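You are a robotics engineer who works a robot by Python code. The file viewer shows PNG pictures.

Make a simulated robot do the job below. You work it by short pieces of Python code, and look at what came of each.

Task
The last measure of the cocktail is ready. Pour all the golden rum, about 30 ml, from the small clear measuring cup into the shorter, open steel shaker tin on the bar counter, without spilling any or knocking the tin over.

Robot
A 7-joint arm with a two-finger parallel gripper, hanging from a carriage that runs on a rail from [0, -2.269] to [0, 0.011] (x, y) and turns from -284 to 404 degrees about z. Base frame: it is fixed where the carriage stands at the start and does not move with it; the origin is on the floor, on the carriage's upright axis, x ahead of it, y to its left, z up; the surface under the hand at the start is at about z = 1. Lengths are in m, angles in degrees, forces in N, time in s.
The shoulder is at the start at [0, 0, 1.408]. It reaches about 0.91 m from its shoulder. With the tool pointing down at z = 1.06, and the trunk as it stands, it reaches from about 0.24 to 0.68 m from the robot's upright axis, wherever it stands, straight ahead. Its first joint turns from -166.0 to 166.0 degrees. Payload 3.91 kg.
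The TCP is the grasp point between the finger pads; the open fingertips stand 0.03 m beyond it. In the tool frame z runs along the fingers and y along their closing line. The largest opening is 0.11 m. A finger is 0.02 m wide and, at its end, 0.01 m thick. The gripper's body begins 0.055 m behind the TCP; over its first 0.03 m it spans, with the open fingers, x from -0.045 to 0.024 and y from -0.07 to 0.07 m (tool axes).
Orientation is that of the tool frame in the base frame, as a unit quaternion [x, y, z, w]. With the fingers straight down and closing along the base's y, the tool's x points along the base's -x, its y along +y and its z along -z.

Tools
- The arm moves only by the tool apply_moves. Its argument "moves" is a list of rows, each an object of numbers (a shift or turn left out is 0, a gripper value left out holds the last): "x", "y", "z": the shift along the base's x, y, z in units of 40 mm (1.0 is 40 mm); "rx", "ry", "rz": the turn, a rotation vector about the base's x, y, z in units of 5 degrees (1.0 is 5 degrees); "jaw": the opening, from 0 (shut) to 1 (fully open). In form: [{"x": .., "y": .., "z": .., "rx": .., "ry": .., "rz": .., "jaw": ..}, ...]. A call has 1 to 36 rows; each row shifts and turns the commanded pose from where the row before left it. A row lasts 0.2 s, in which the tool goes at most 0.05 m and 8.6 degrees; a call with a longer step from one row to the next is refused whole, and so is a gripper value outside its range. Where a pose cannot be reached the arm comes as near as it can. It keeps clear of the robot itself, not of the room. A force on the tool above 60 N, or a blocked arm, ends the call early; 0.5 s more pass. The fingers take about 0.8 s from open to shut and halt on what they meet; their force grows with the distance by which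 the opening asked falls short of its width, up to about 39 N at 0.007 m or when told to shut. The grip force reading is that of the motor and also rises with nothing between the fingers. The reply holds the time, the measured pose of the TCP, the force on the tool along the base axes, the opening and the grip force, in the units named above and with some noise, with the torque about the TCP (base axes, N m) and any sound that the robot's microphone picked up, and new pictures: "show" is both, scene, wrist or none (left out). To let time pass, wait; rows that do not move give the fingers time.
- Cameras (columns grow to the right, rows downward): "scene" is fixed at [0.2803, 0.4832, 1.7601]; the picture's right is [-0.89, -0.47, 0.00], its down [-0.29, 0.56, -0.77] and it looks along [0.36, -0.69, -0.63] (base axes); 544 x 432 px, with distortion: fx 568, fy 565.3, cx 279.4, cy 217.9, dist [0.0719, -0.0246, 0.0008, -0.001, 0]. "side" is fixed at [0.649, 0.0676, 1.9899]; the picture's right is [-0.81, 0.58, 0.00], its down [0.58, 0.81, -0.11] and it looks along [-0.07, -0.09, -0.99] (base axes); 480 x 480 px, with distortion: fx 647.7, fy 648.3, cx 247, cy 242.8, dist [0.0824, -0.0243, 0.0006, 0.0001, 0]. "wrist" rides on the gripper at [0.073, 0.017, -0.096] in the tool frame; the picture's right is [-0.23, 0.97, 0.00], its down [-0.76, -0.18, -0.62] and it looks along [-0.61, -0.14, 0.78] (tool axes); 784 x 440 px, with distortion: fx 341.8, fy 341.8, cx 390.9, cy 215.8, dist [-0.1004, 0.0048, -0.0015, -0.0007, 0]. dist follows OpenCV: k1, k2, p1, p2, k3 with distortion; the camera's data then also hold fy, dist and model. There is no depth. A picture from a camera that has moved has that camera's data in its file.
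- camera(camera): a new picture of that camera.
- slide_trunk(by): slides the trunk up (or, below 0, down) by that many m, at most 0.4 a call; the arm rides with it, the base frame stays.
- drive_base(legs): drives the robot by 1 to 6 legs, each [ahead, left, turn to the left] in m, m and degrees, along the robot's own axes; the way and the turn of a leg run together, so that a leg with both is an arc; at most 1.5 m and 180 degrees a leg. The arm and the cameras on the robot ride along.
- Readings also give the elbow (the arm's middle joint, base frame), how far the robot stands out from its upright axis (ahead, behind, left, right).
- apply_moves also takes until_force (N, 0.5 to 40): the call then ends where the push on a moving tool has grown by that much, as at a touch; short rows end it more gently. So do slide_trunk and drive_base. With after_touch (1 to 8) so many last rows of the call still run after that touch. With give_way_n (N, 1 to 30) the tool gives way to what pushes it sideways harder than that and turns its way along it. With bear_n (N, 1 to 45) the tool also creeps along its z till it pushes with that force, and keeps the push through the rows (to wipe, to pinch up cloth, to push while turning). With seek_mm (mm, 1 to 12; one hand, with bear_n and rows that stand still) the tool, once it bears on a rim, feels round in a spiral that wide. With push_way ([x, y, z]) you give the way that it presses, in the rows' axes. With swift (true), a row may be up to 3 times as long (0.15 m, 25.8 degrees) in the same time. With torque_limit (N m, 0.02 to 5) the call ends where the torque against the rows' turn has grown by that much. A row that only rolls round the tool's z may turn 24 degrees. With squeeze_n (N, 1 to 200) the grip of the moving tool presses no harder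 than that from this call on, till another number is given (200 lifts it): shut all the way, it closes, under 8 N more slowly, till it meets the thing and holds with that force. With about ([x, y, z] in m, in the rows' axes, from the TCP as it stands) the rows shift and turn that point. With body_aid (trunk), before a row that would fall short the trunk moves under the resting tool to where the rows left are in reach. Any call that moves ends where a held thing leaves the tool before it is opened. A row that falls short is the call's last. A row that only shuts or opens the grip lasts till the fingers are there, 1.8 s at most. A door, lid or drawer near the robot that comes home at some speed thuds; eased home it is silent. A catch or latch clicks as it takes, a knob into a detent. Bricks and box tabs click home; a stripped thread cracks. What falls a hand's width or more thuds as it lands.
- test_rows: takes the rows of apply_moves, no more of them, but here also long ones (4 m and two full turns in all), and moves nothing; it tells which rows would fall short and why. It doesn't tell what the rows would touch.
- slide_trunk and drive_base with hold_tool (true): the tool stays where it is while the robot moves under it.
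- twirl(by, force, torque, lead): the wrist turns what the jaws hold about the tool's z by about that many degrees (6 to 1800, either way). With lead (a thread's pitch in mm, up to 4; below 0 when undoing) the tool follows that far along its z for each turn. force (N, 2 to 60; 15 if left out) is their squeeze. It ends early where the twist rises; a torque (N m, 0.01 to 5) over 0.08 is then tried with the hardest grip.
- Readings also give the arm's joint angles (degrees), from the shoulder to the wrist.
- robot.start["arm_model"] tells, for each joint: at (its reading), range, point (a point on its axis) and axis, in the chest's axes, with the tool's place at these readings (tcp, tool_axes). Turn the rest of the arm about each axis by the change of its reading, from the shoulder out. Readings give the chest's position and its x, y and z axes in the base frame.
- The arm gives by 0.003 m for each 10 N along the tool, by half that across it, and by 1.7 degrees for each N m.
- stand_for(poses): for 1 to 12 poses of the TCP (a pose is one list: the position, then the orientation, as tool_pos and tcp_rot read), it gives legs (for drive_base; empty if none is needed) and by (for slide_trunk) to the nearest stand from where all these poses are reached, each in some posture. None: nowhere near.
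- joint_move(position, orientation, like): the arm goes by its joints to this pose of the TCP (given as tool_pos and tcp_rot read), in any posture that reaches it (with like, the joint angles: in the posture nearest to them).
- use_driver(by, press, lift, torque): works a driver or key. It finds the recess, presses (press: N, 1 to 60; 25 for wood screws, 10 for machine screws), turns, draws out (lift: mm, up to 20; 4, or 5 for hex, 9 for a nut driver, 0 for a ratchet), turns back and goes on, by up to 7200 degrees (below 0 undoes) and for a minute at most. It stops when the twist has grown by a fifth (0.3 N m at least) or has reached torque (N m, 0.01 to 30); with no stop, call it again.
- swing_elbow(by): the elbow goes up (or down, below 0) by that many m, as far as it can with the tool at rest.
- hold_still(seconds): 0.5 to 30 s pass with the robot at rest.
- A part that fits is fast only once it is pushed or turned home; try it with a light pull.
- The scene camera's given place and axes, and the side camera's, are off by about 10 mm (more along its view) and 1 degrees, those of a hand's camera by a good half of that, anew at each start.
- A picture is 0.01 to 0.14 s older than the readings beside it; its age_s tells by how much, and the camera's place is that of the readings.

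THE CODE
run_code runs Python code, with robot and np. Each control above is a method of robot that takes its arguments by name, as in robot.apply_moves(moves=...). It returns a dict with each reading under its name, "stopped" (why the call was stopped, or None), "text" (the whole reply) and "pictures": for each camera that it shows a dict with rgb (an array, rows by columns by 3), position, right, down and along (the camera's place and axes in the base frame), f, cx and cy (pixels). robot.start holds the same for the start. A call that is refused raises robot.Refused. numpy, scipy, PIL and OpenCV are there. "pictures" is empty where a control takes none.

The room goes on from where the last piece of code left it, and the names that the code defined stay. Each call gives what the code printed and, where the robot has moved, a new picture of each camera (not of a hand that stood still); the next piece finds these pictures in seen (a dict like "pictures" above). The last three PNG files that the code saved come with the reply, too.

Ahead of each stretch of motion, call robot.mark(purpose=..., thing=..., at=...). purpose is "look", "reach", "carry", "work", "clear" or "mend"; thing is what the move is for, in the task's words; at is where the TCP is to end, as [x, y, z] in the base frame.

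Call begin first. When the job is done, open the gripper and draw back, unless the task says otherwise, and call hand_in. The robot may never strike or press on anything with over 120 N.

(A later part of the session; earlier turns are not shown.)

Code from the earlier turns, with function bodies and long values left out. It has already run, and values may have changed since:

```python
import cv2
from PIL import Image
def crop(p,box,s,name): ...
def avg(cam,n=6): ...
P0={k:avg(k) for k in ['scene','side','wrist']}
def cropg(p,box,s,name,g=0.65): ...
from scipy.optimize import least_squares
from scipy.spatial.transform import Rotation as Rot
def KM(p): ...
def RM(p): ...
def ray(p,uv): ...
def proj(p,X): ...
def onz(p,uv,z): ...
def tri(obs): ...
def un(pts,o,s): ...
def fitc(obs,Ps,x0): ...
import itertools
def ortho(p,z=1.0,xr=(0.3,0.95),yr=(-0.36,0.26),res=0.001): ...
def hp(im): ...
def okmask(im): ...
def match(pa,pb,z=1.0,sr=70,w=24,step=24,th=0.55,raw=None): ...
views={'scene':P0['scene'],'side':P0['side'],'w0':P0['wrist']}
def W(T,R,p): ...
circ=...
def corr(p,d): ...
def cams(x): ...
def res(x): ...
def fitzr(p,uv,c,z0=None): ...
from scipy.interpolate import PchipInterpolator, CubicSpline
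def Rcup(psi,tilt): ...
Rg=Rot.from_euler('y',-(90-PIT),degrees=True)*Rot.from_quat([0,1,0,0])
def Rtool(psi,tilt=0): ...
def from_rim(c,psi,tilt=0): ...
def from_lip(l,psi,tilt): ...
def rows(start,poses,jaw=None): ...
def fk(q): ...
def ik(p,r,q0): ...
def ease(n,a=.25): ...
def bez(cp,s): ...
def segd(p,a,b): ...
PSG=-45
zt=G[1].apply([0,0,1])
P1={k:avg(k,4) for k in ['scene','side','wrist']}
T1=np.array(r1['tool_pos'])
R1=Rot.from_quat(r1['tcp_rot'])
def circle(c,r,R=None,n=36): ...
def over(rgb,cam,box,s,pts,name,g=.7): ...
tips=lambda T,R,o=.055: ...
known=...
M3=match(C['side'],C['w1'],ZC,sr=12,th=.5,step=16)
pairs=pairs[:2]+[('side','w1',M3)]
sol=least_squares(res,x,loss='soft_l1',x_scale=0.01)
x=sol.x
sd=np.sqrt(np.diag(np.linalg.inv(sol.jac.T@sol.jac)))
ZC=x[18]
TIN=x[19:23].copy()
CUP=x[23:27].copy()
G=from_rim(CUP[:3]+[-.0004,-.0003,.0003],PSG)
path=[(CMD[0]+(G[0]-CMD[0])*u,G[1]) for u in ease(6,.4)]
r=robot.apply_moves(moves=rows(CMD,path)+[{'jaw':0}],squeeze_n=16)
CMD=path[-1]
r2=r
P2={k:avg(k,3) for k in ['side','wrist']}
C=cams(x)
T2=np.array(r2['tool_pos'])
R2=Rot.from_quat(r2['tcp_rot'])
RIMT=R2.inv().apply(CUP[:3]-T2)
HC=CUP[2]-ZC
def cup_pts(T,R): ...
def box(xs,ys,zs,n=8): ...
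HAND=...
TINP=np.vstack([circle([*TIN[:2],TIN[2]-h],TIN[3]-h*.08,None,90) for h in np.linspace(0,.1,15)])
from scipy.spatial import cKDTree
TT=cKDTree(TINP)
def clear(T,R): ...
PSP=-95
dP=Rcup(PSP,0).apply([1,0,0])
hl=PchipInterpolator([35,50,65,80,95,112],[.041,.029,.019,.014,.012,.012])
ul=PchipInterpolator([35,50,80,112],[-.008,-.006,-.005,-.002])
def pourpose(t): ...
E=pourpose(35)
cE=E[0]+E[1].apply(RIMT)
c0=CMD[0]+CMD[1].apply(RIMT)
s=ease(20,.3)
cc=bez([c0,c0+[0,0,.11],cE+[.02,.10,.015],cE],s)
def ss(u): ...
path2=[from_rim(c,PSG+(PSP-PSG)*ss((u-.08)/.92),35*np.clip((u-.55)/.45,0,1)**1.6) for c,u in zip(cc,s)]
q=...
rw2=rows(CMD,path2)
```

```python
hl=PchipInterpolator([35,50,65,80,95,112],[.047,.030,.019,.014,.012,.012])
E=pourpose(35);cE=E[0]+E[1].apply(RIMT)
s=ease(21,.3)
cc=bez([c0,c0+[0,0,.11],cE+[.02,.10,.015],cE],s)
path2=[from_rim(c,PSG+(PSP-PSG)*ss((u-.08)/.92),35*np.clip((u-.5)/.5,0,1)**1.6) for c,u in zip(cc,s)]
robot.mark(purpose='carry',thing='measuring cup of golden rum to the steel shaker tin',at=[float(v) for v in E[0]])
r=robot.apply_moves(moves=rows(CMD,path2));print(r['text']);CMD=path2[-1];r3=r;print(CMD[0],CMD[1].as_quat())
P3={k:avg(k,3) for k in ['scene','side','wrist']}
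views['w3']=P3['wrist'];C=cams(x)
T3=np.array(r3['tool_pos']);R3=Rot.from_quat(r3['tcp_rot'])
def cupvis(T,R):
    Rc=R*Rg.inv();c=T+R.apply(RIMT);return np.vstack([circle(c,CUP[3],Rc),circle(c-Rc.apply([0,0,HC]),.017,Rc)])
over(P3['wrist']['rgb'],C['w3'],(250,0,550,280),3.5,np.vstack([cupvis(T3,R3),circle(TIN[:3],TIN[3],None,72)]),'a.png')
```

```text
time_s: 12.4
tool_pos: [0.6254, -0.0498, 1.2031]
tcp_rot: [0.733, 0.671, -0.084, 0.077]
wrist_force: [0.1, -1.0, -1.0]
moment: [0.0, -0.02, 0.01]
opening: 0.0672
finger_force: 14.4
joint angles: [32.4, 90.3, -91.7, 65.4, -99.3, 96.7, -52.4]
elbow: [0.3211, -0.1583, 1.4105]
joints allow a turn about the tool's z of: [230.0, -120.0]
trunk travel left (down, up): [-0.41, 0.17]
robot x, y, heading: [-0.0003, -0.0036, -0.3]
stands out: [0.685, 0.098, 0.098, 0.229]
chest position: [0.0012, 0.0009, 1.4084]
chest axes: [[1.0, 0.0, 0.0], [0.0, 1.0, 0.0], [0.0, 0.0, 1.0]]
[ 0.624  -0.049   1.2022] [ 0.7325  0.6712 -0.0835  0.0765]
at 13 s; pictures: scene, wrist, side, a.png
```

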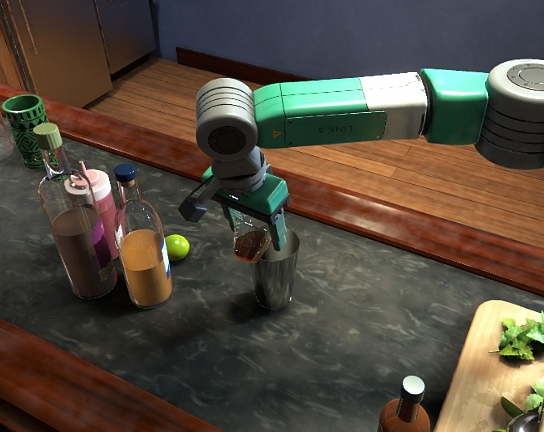

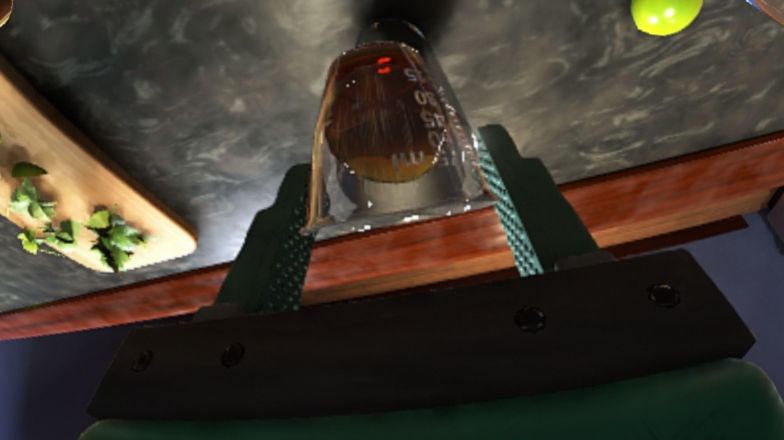

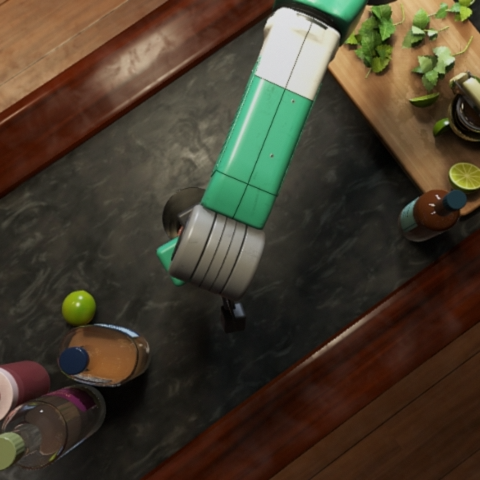

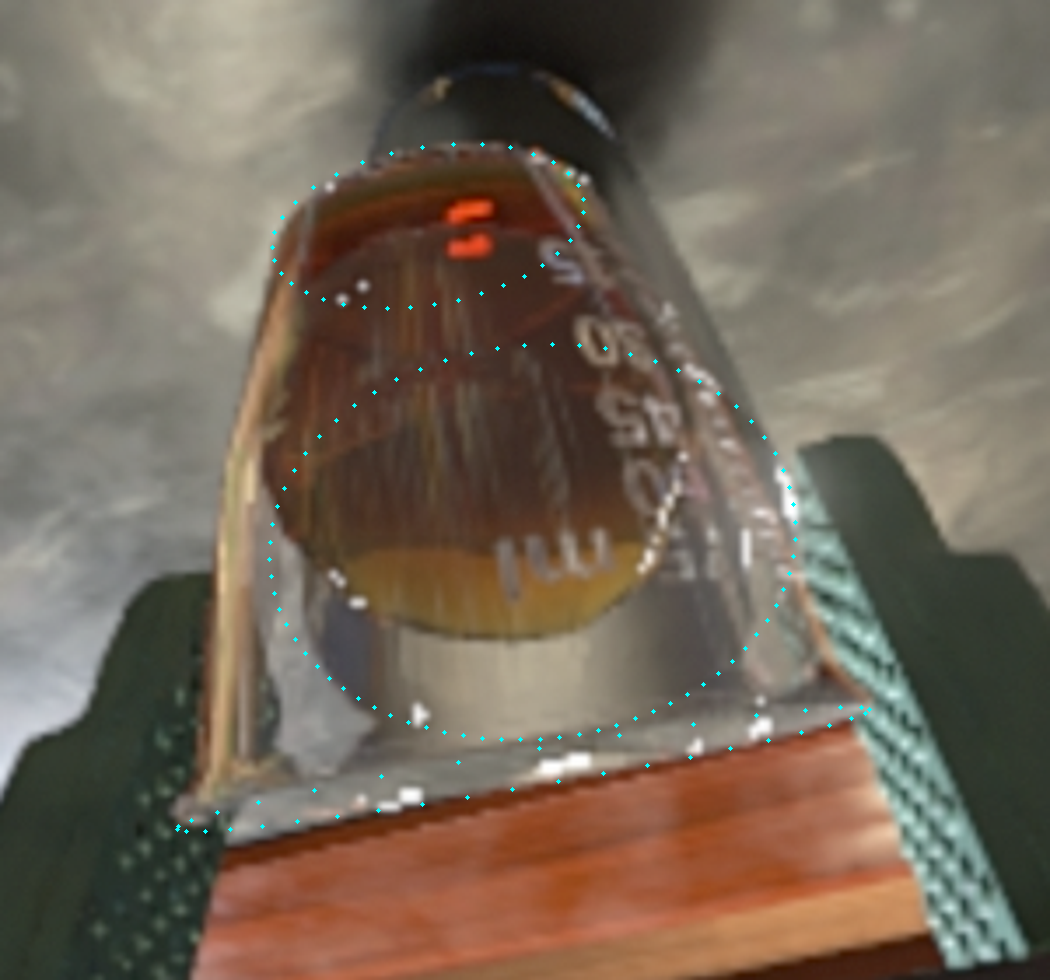

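```python
over(P3['scene']['rgb'],C['scene'],(210,185,320,320),7,np.vstack([cupvis(T3,R3),circle(TIN[:3],TIN[3],None,48),tips(T3,R3,.0336)]),'a.png')
tl=[37,40,43.5,47,50,52.5,55,57.5,60,62.5,65,67.5,70,72.5,75,78,81,85,89,93,97,101,105,108,110]
path3=[pourpose(t) for t in tl]
print([tuple(np.round(clear(*p),3).tolist()) for p in path3])
```

```text
[(0.014, 0.038), (0.013, 0.036), (0.013, 0.033), (0.012, 0.031), (0.012, 0.029), (0.012, 0.028), (0.012, 0.027), (0.012, 0.025), (0.012, 0.024), (0.012, 0.024), (0.012, 0.023), (0.013, 0.023), (0.014, 0.023), (0.015, 0.022), (0.015, 0.022), (0.016, 0.023), (0.018, 0.023), (0.02, 0.023), (0.021, 0.024), (0.023, 0.024), (0.026, 0.025), (0.028, 0.026), (0.028, 0.027), (0.028, 0.027), (0.028, 0.028)]
at 13 s; pictures: a.png
```

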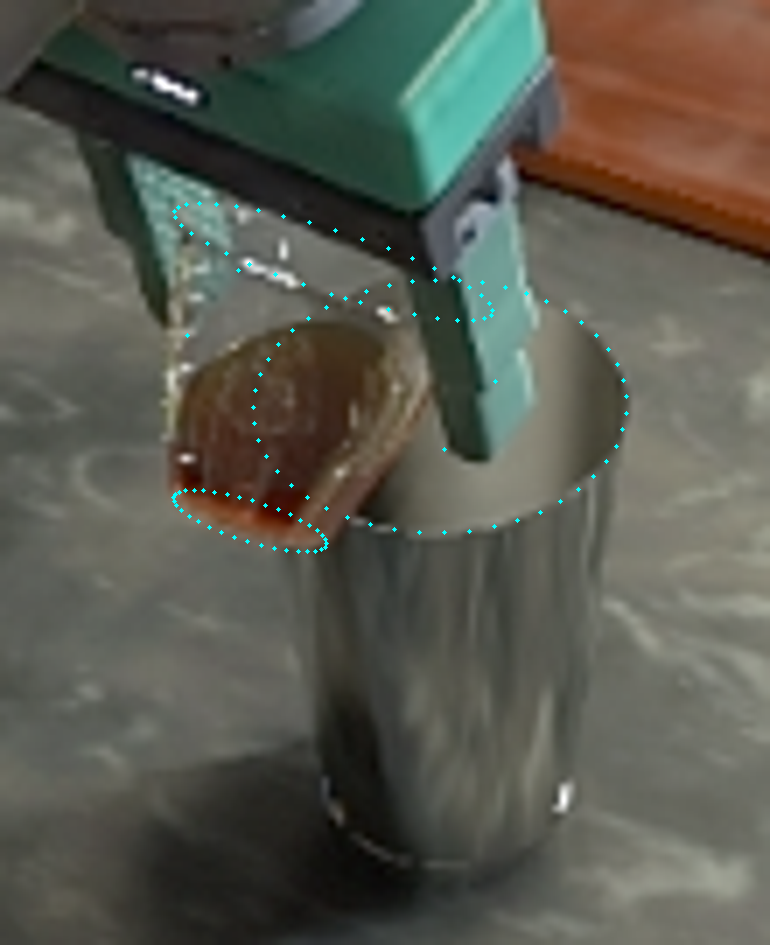

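```python
robot.mark(purpose='work',thing='pour the golden rum into the steel shaker tin',at=[float(v) for v in path3[-1][0]])
r=robot.apply_moves(moves=rows(CMD,path3)+[{'x':0}]*9);print(r['text']);CMD=path3[-1];r4=r;print(CMD[0],CMD[1].as_quat())
P4={k:avg(k,2) for k in ['scene','side','wrist']}
cropg(P4['wrist'],(250,0,550,300),3.3,'a.png')
cropg(P4['scene'],(220,160,340,320),6,'b.png')
cropg(P4['side'],(130,150,260,280),7,'c.png')
```

```text
time_s: 19.7
tool_pos: [0.6191, -0.0993, 1.1847]
tcp_rot: [0.634, 0.579, 0.378, -0.346]
wrist_force: [-0.1, -0.2, -0.7]
mean force: [-0.12, 0.09, -0.2]
moment: [-0.02, -0.01, 0.0]
opening: 0.0672
finger_force: 14.6
joint angles: [44.2, 68.3, -62.6, 43.6, -62.6, 92.0, -89.2]
elbow: [0.2671, -0.2081, 1.2954]
joints allow a turn about the tool's z of: [270.0, -80.0]
trunk travel left (down, up): [-0.41, 0.17]
robot x, y, heading: [-0.0003, -0.0036, -0.3]
stands out: [0.672, 0.1, 0.1, 0.335]
chest position: [0.0012, 0.0009, 1.4084]
chest axes: [[1.0, 0.0, 0.0], [0.0, 1.0, 0.0], [0.0, 0.0, 1.0]]
[ 0.6194 -0.1012  1.1853] [ 0.632   0.5791  0.3797 -0.348 ]
at 20 s; pictures: scene, wrist, side, a.png, b.png, c.png
```

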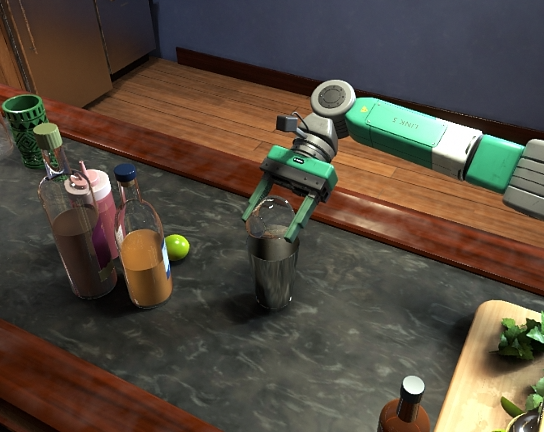

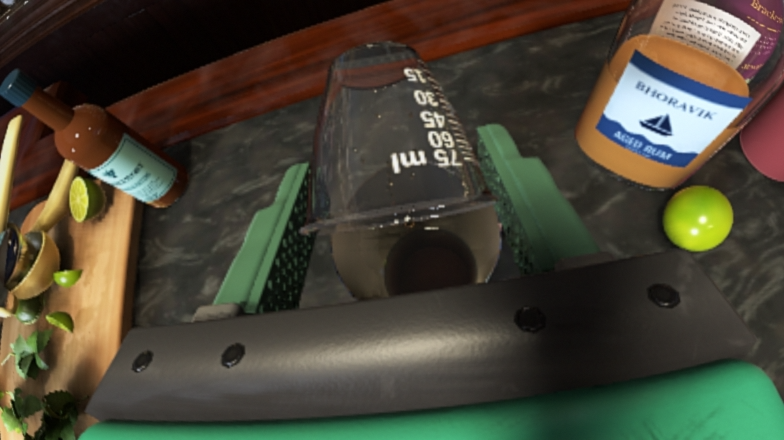

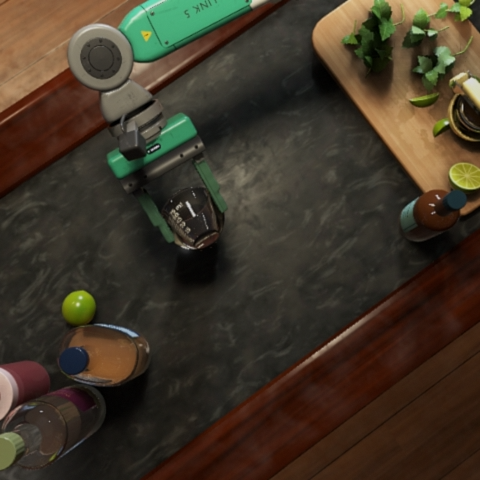

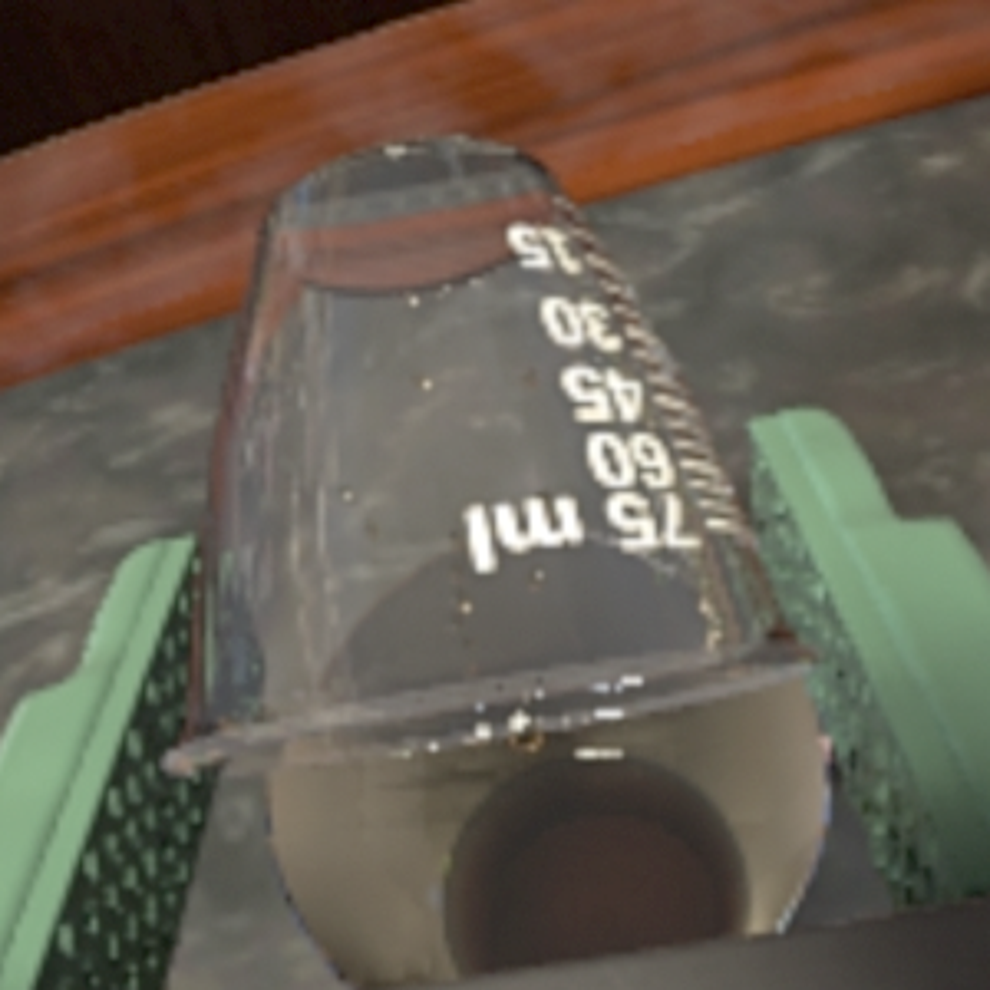

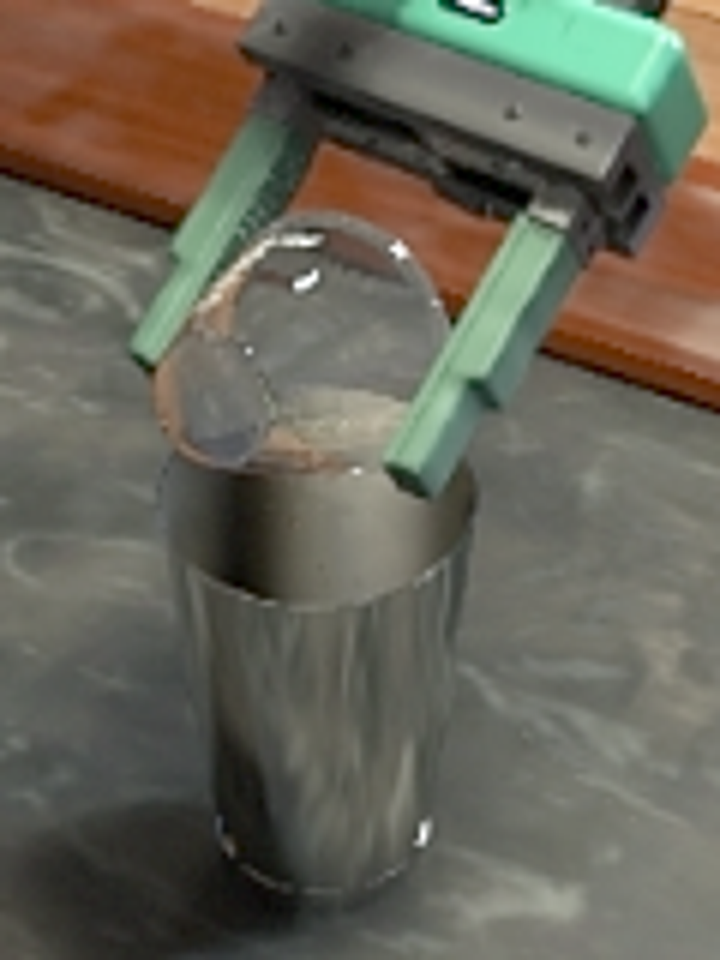

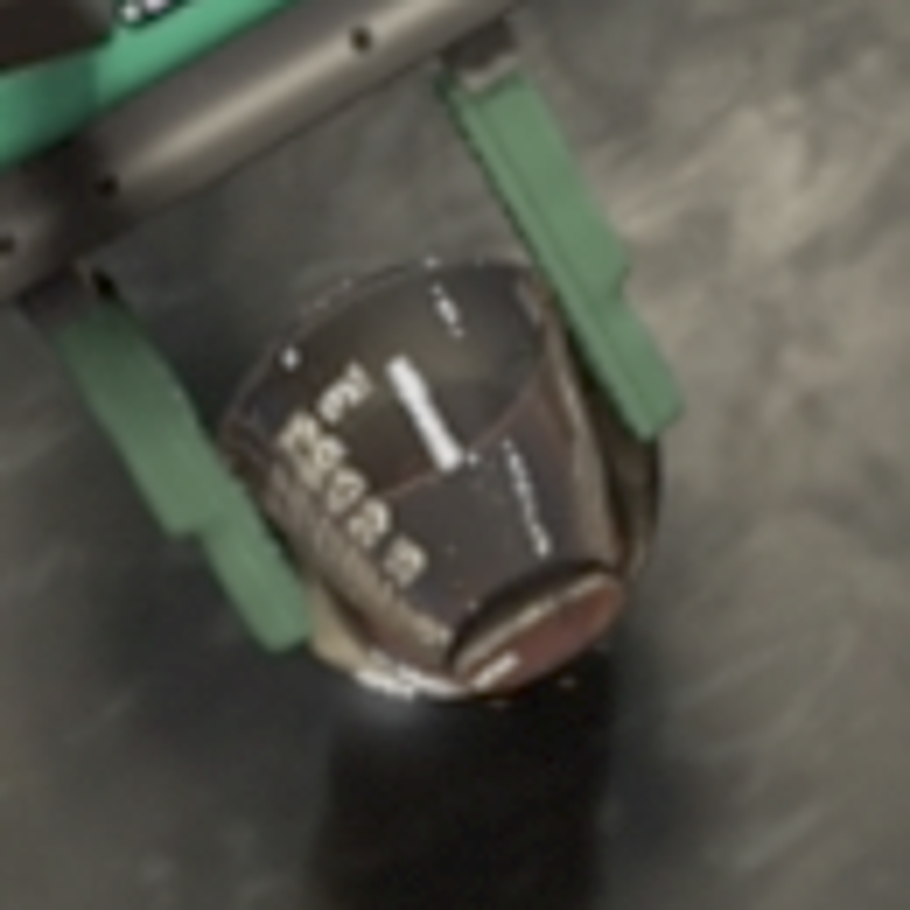

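```python
K=[]
for t in np.linspace(110,35,76):
    p,rr=pourpose(t);K.append(np.r_[p+rr.apply(RIMT)+[0,0,.008*ss((110-t)/40)],PSP,t])
cG=T2+R2.apply(RIMT)+[0,0,.005];cE2=K[-1][:3]
s=np.linspace(1,0,200)[1:]
for c,u in zip(bez([cG,cG+[0,0,.11],cE2+[.02,.10,.015],cE2],s),s):
    K.append(np.r_[c,PSG+(PSP-PSG)*ss((u-.08)/.92),35*np.clip((u-.5)/.5,0,1)**1.6])
K=np.array(K);d=np.diff(K,axis=0)
m=np.r_[0,np.cumsum(np.sqrt((np.linalg.norm(d[:,:3],axis=1)/.03)**2+(np.linalg.norm(d[:,3:],axis=1)/7.5)**2))]
n=int(np.ceil(m[-1]/.8));u=ease(n,.2)*m[-1]
KK=np.array([np.interp(u,m,K[:,i]) for i in range(5)]).T
path4=[from_rim(k[:3],k[3],k[4]) for k in KK];rw4=rows(CMD,path4)
cl=np.array([clear(*p) for p in path4]);mx=max(np.linalg.norm([r['rx'],r['ry'],r['rz']]) for r in rw4)*5
print(n,cl.min(0),mx);tt=robot.test_rows(moves=rw4)['text'];print(tt)
assert cl.min()>.014 and mx<8.5 and 'every row' in tt
robot.hold_still(seconds=1.0)
robot.mark(purpose='carry',thing='empty measuring cup back to its place on the bar counter',at=[float(v) for v in T2])
r=robot.apply_moves(moves=rw4);print(r['text']);CMD=path4[-1];r5=r;print(CMD[0],T2)
```

```text
30 [0.0193 0.0269] 7.366570559937136
every row is in reach
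time_s: 27.1
tool_pos: [0.6849, 0.1267, 1.06]
tcp_rot: [0.351, 0.843, -0.156, 0.377]
wrist_force: [0.4, 0.4, -0.4]
moment: [0.0, 0.0, -0.02]
opening: 0.0672
finger_force: 14.0
joint angles: [2.2, 82.5, -118.3, 53.5, -128.5, 76.1, -65.9]
elbow: [0.353, 0.0206, 1.3473]
joints allow a turn about the tool's z of: [250.0, -110.0]
trunk travel left (down, up): [-0.41, 0.17]
robot x, y, heading: [-0.0003, -0.0036, -0.3]
stands out: [0.736, 0.094, 0.294, 0.112]
chest position: [0.0003, -0.0001, 1.4099]
chest axes: [[1.0, 0.0, -0.0001], [0.0, 1.0, 0.0], [0.0001, 0.0, 1.0]]
[0.6848 0.1271 1.06  ] [0.6848 0.1271 1.055 ]
at 27 s; pictures: scene, wrist, side
```

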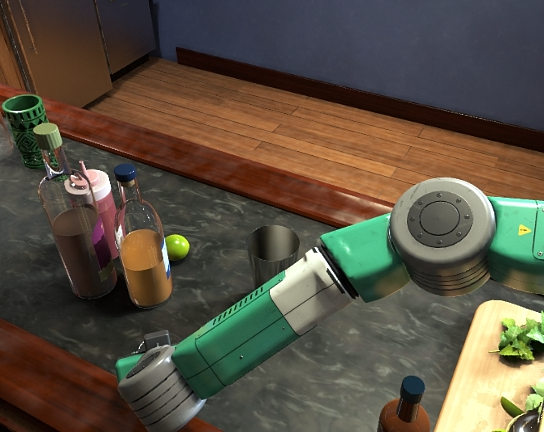

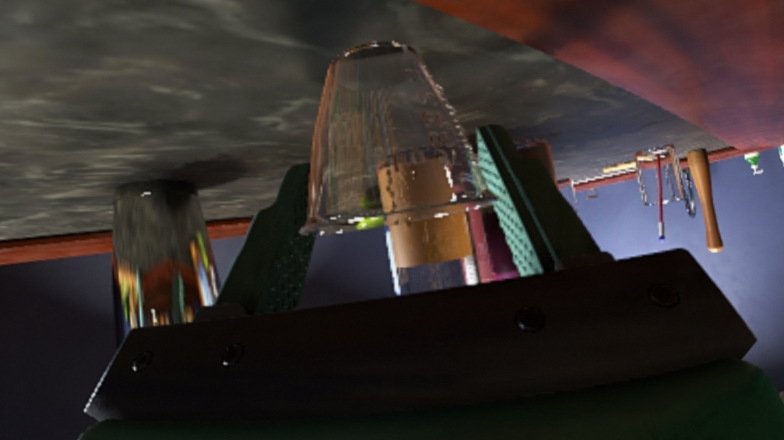

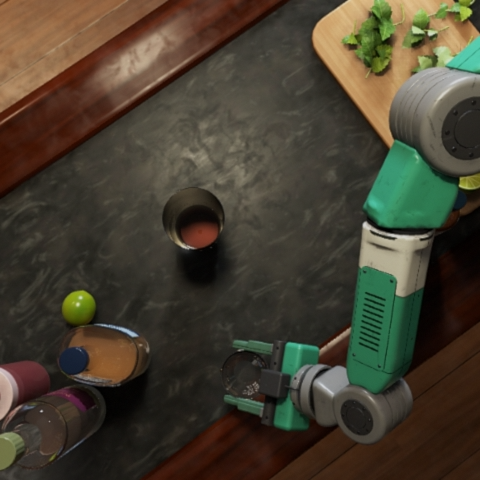

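```python
r=robot.apply_moves(moves=[{'z':-v/40} for v in (2,1.5,1.2,1,1)],until_force=2.5);print(r['text'],r['stopped']);r6=r
```

```text
time_s: 28.7
tool_pos: [0.6849, 0.1273, 1.0565]
tcp_rot: [0.351, 0.843, -0.156, 0.377]
wrist_force: [0.8, 0.4, 0.5]
moment: [-0.02, 0.0, 0.01]
opening: 0.0672
finger_force: 14.2
joint angles: [1.9, 82.1, -118.4, 52.8, -128.6, 75.8, -65.9]
elbow: [0.3527, 0.0197, 1.3428]
joints allow a turn about the tool's z of: [250.0, -110.0]
trunk travel left (down, up): [-0.413, 0.167]
robot x, y, heading: [-0.0003, -0.0036, -0.3]
stands out: [0.736, 0.094, 0.293, 0.112]
chest position: [0.0004, -0.0001, 1.4098]
chest axes: [[1.0, 0.0, 0.0], [0.0, 1.0, 0.0], [0.0, 0.0, 1.0]]
stopped in row 5: the force on the tool changed by as much as was asked; the commanded pose now lies on the row's line, as far along as the tool got stopped in row 5: the force on the tool changed by as much as was asked; the commanded pose now lies on the row's line, as far along as the tool got
at 29 s; pictures: scene, wrist, side
```

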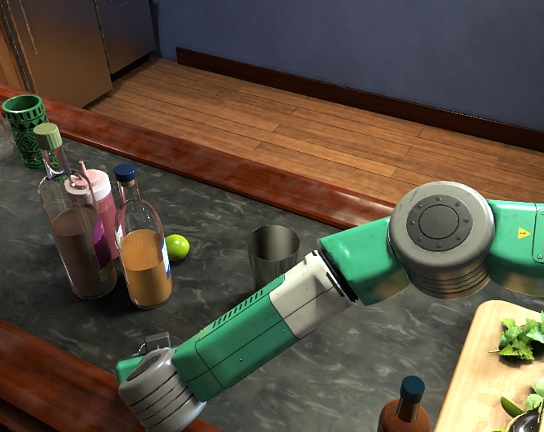

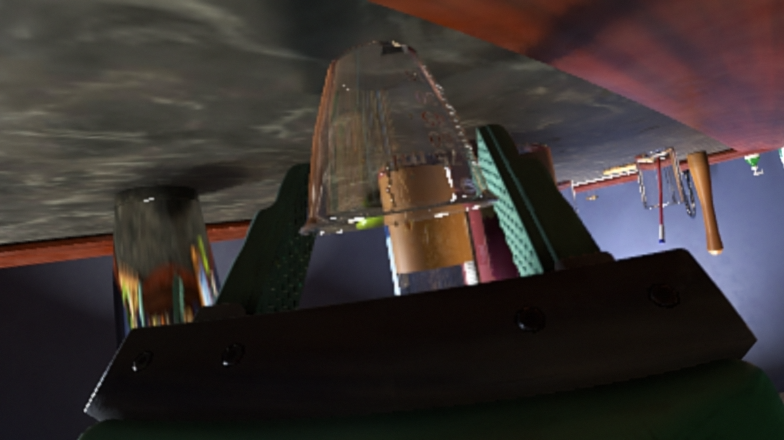

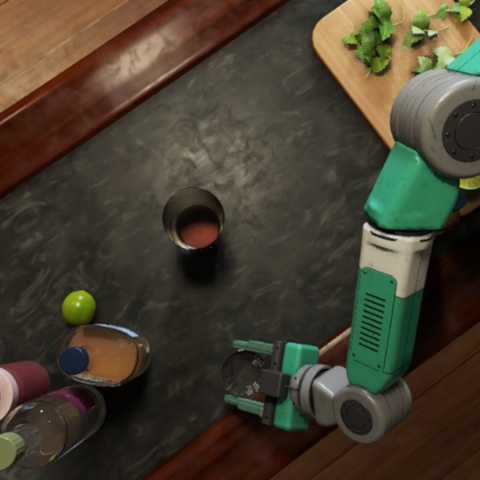

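```python
T6=np.array(r6['tool_pos']);CMD=(T6,CMD[1])
end=T6-zt*.10+[-.02,-.02,.09]
path5=[(p,CMD[1]) for p in bez([T6,T6-zt*.06,end-[-.01,0,.05],end],ease(9,.35))]
robot.mark(purpose='clear',thing='empty measuring cup',at=[float(v) for v in end])
r=robot.apply_moves(moves=[{'jaw':1}]+rows(CMD,path5));print(r['text'])
P7={k:avg(k,4) for k in ['scene','side','wrist']}
def two(k,b,s,name):
    a=np.hstack([P[k]['rgb'][b[1]:b[3],b[0]:b[2]] for P in (P0,P7)]);a=(255*(a/255.)**.65).astype(np.uint8)
    Image.fromarray(cv2.resize(a,None,fx=s,fy=s,interpolation=cv2.INTER_CUBIC)).save(name)
two('side',(110,130,300,420),3.6,'a.png');two('side',(150,175,240,265),8,'b.png');two('scene',(120,200,350,400),3.4,'c.png')
```

```text
time_s: 31.5
tool_pos: [0.6113, 0.1595, 1.2131]
tcp_rot: [0.35, 0.844, -0.155, 0.376]
wrist_force: [-0.4, 0.0, 0.4]
moment: [0.01, 0.0, -0.02]
opening: 0.1097
finger_force: 0.0
joint angles: [9.7, 99.7, -111.4, 82.9, -119.9, 93.6, -59.4]
elbow: [0.3533, -0.0248, 1.456]
joints allow a turn about the tool's z of: [250.0, -120.0]
trunk travel left (down, up): [-0.413, 0.167]
robot x, y, heading: [-0.0003, -0.0036, -0.3]
stands out: [0.678, 0.094, 0.323, 0.112]
chest position: [0.0004, -0.0001, 1.4099]
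chest axes: [[1.0, 0.0, 0.0], [0.0, 1.0, 0.0], [0.0, 0.0, 1.0]]
at 32 s; pictures: scene, wrist, side, a.png, b.png, c.png
```

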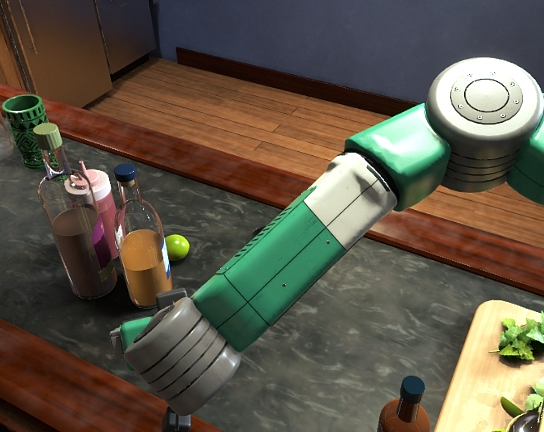

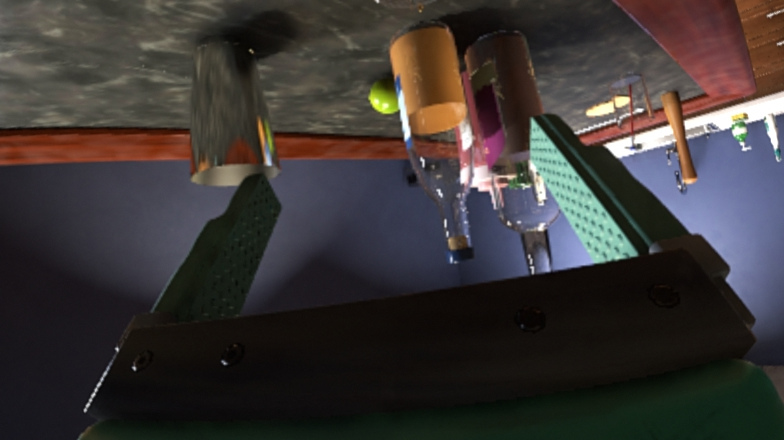

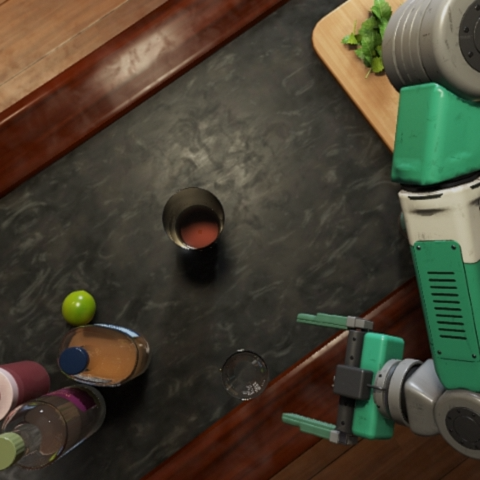

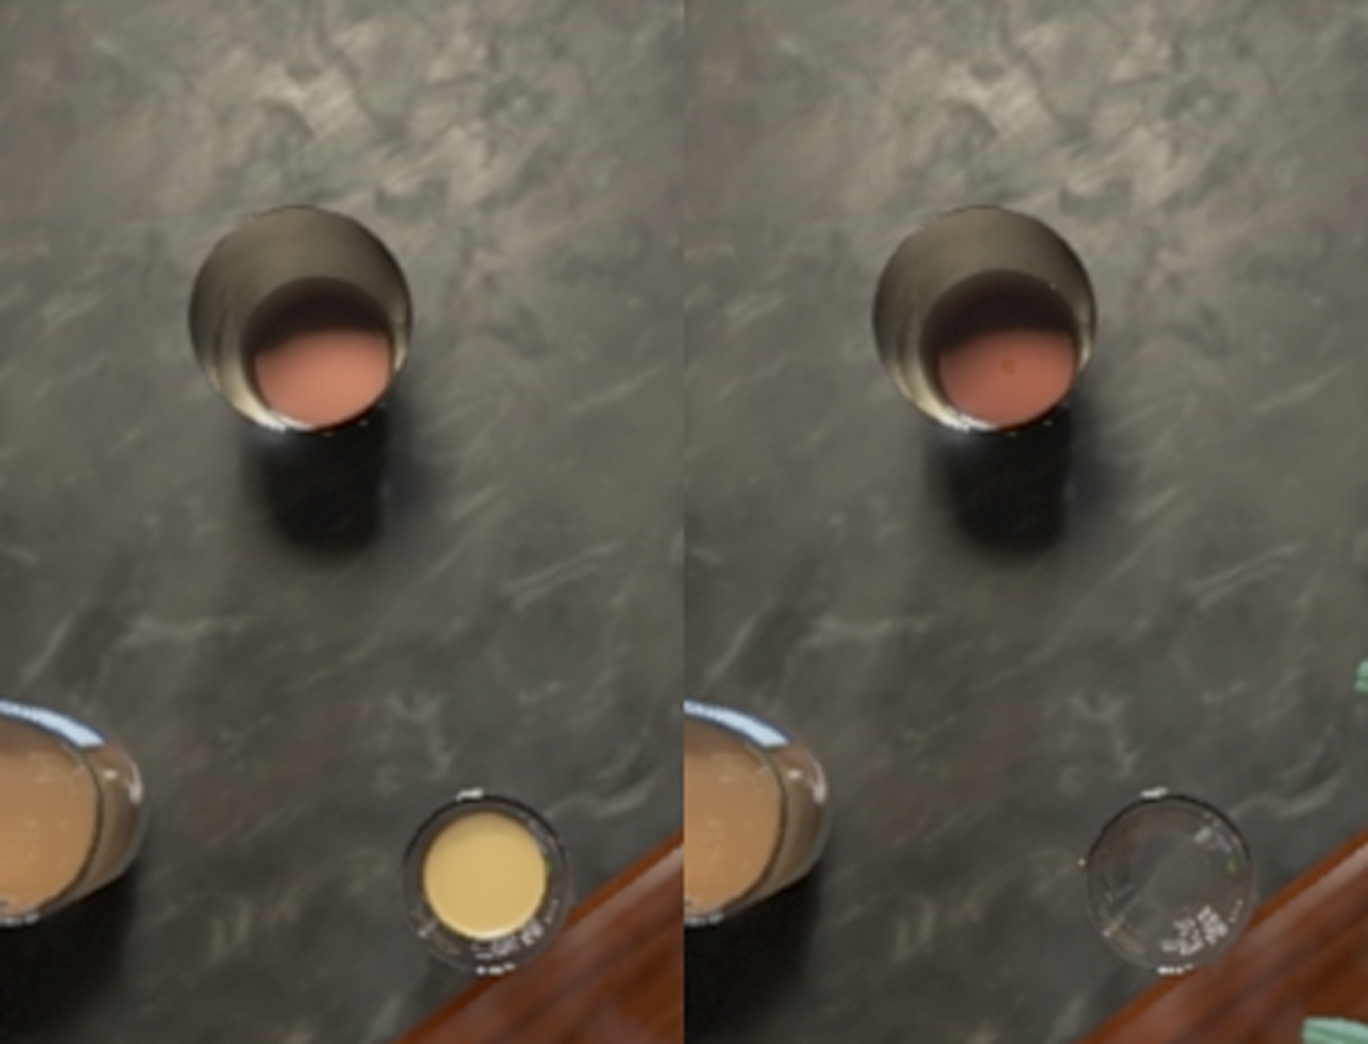

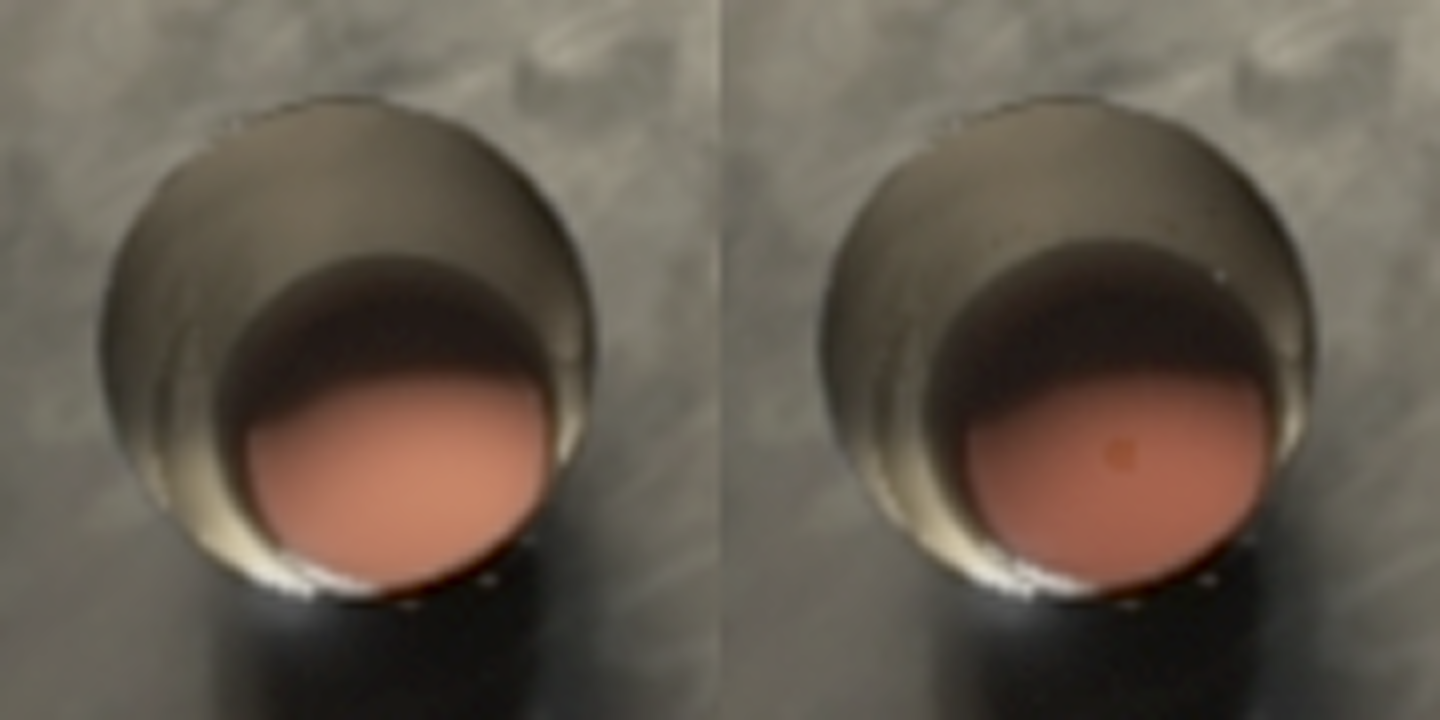

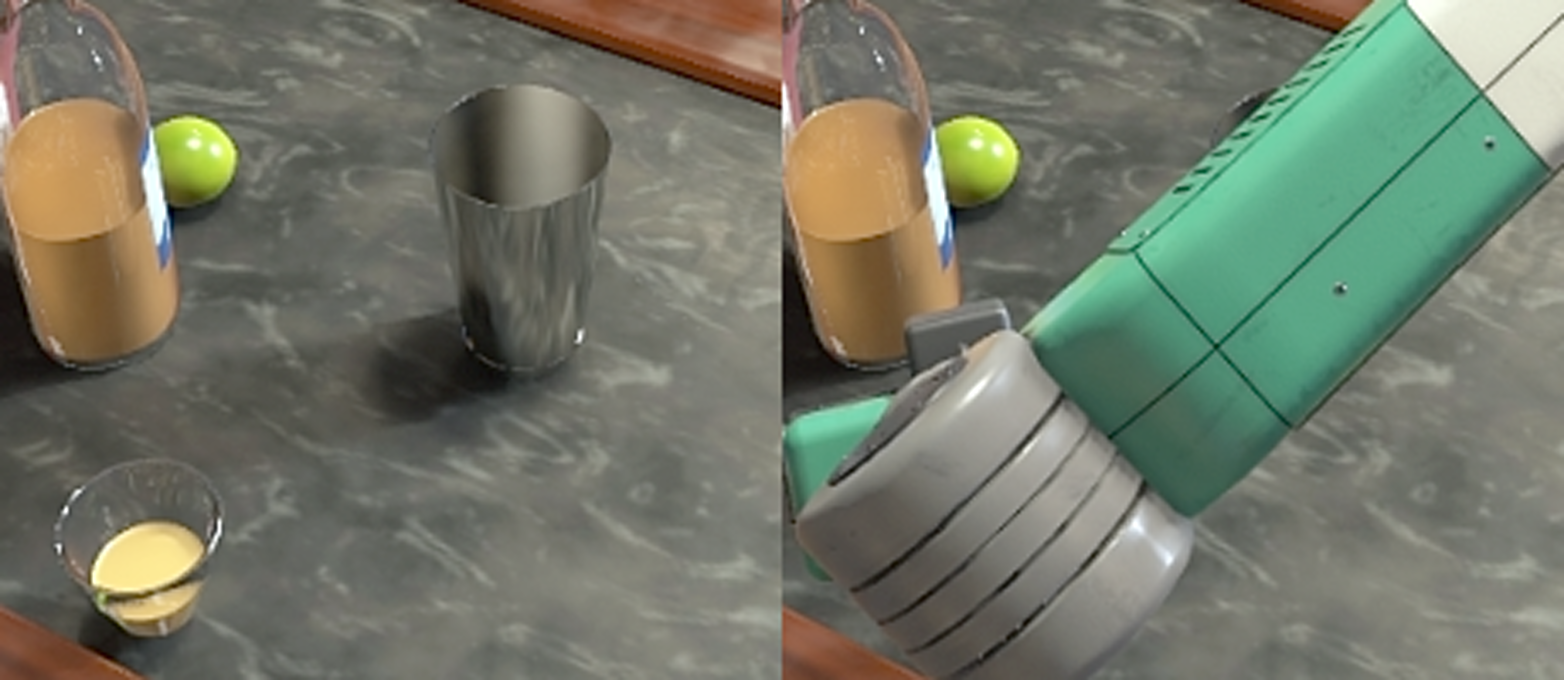

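Request:
hand_in()

```text
Handed in.
```

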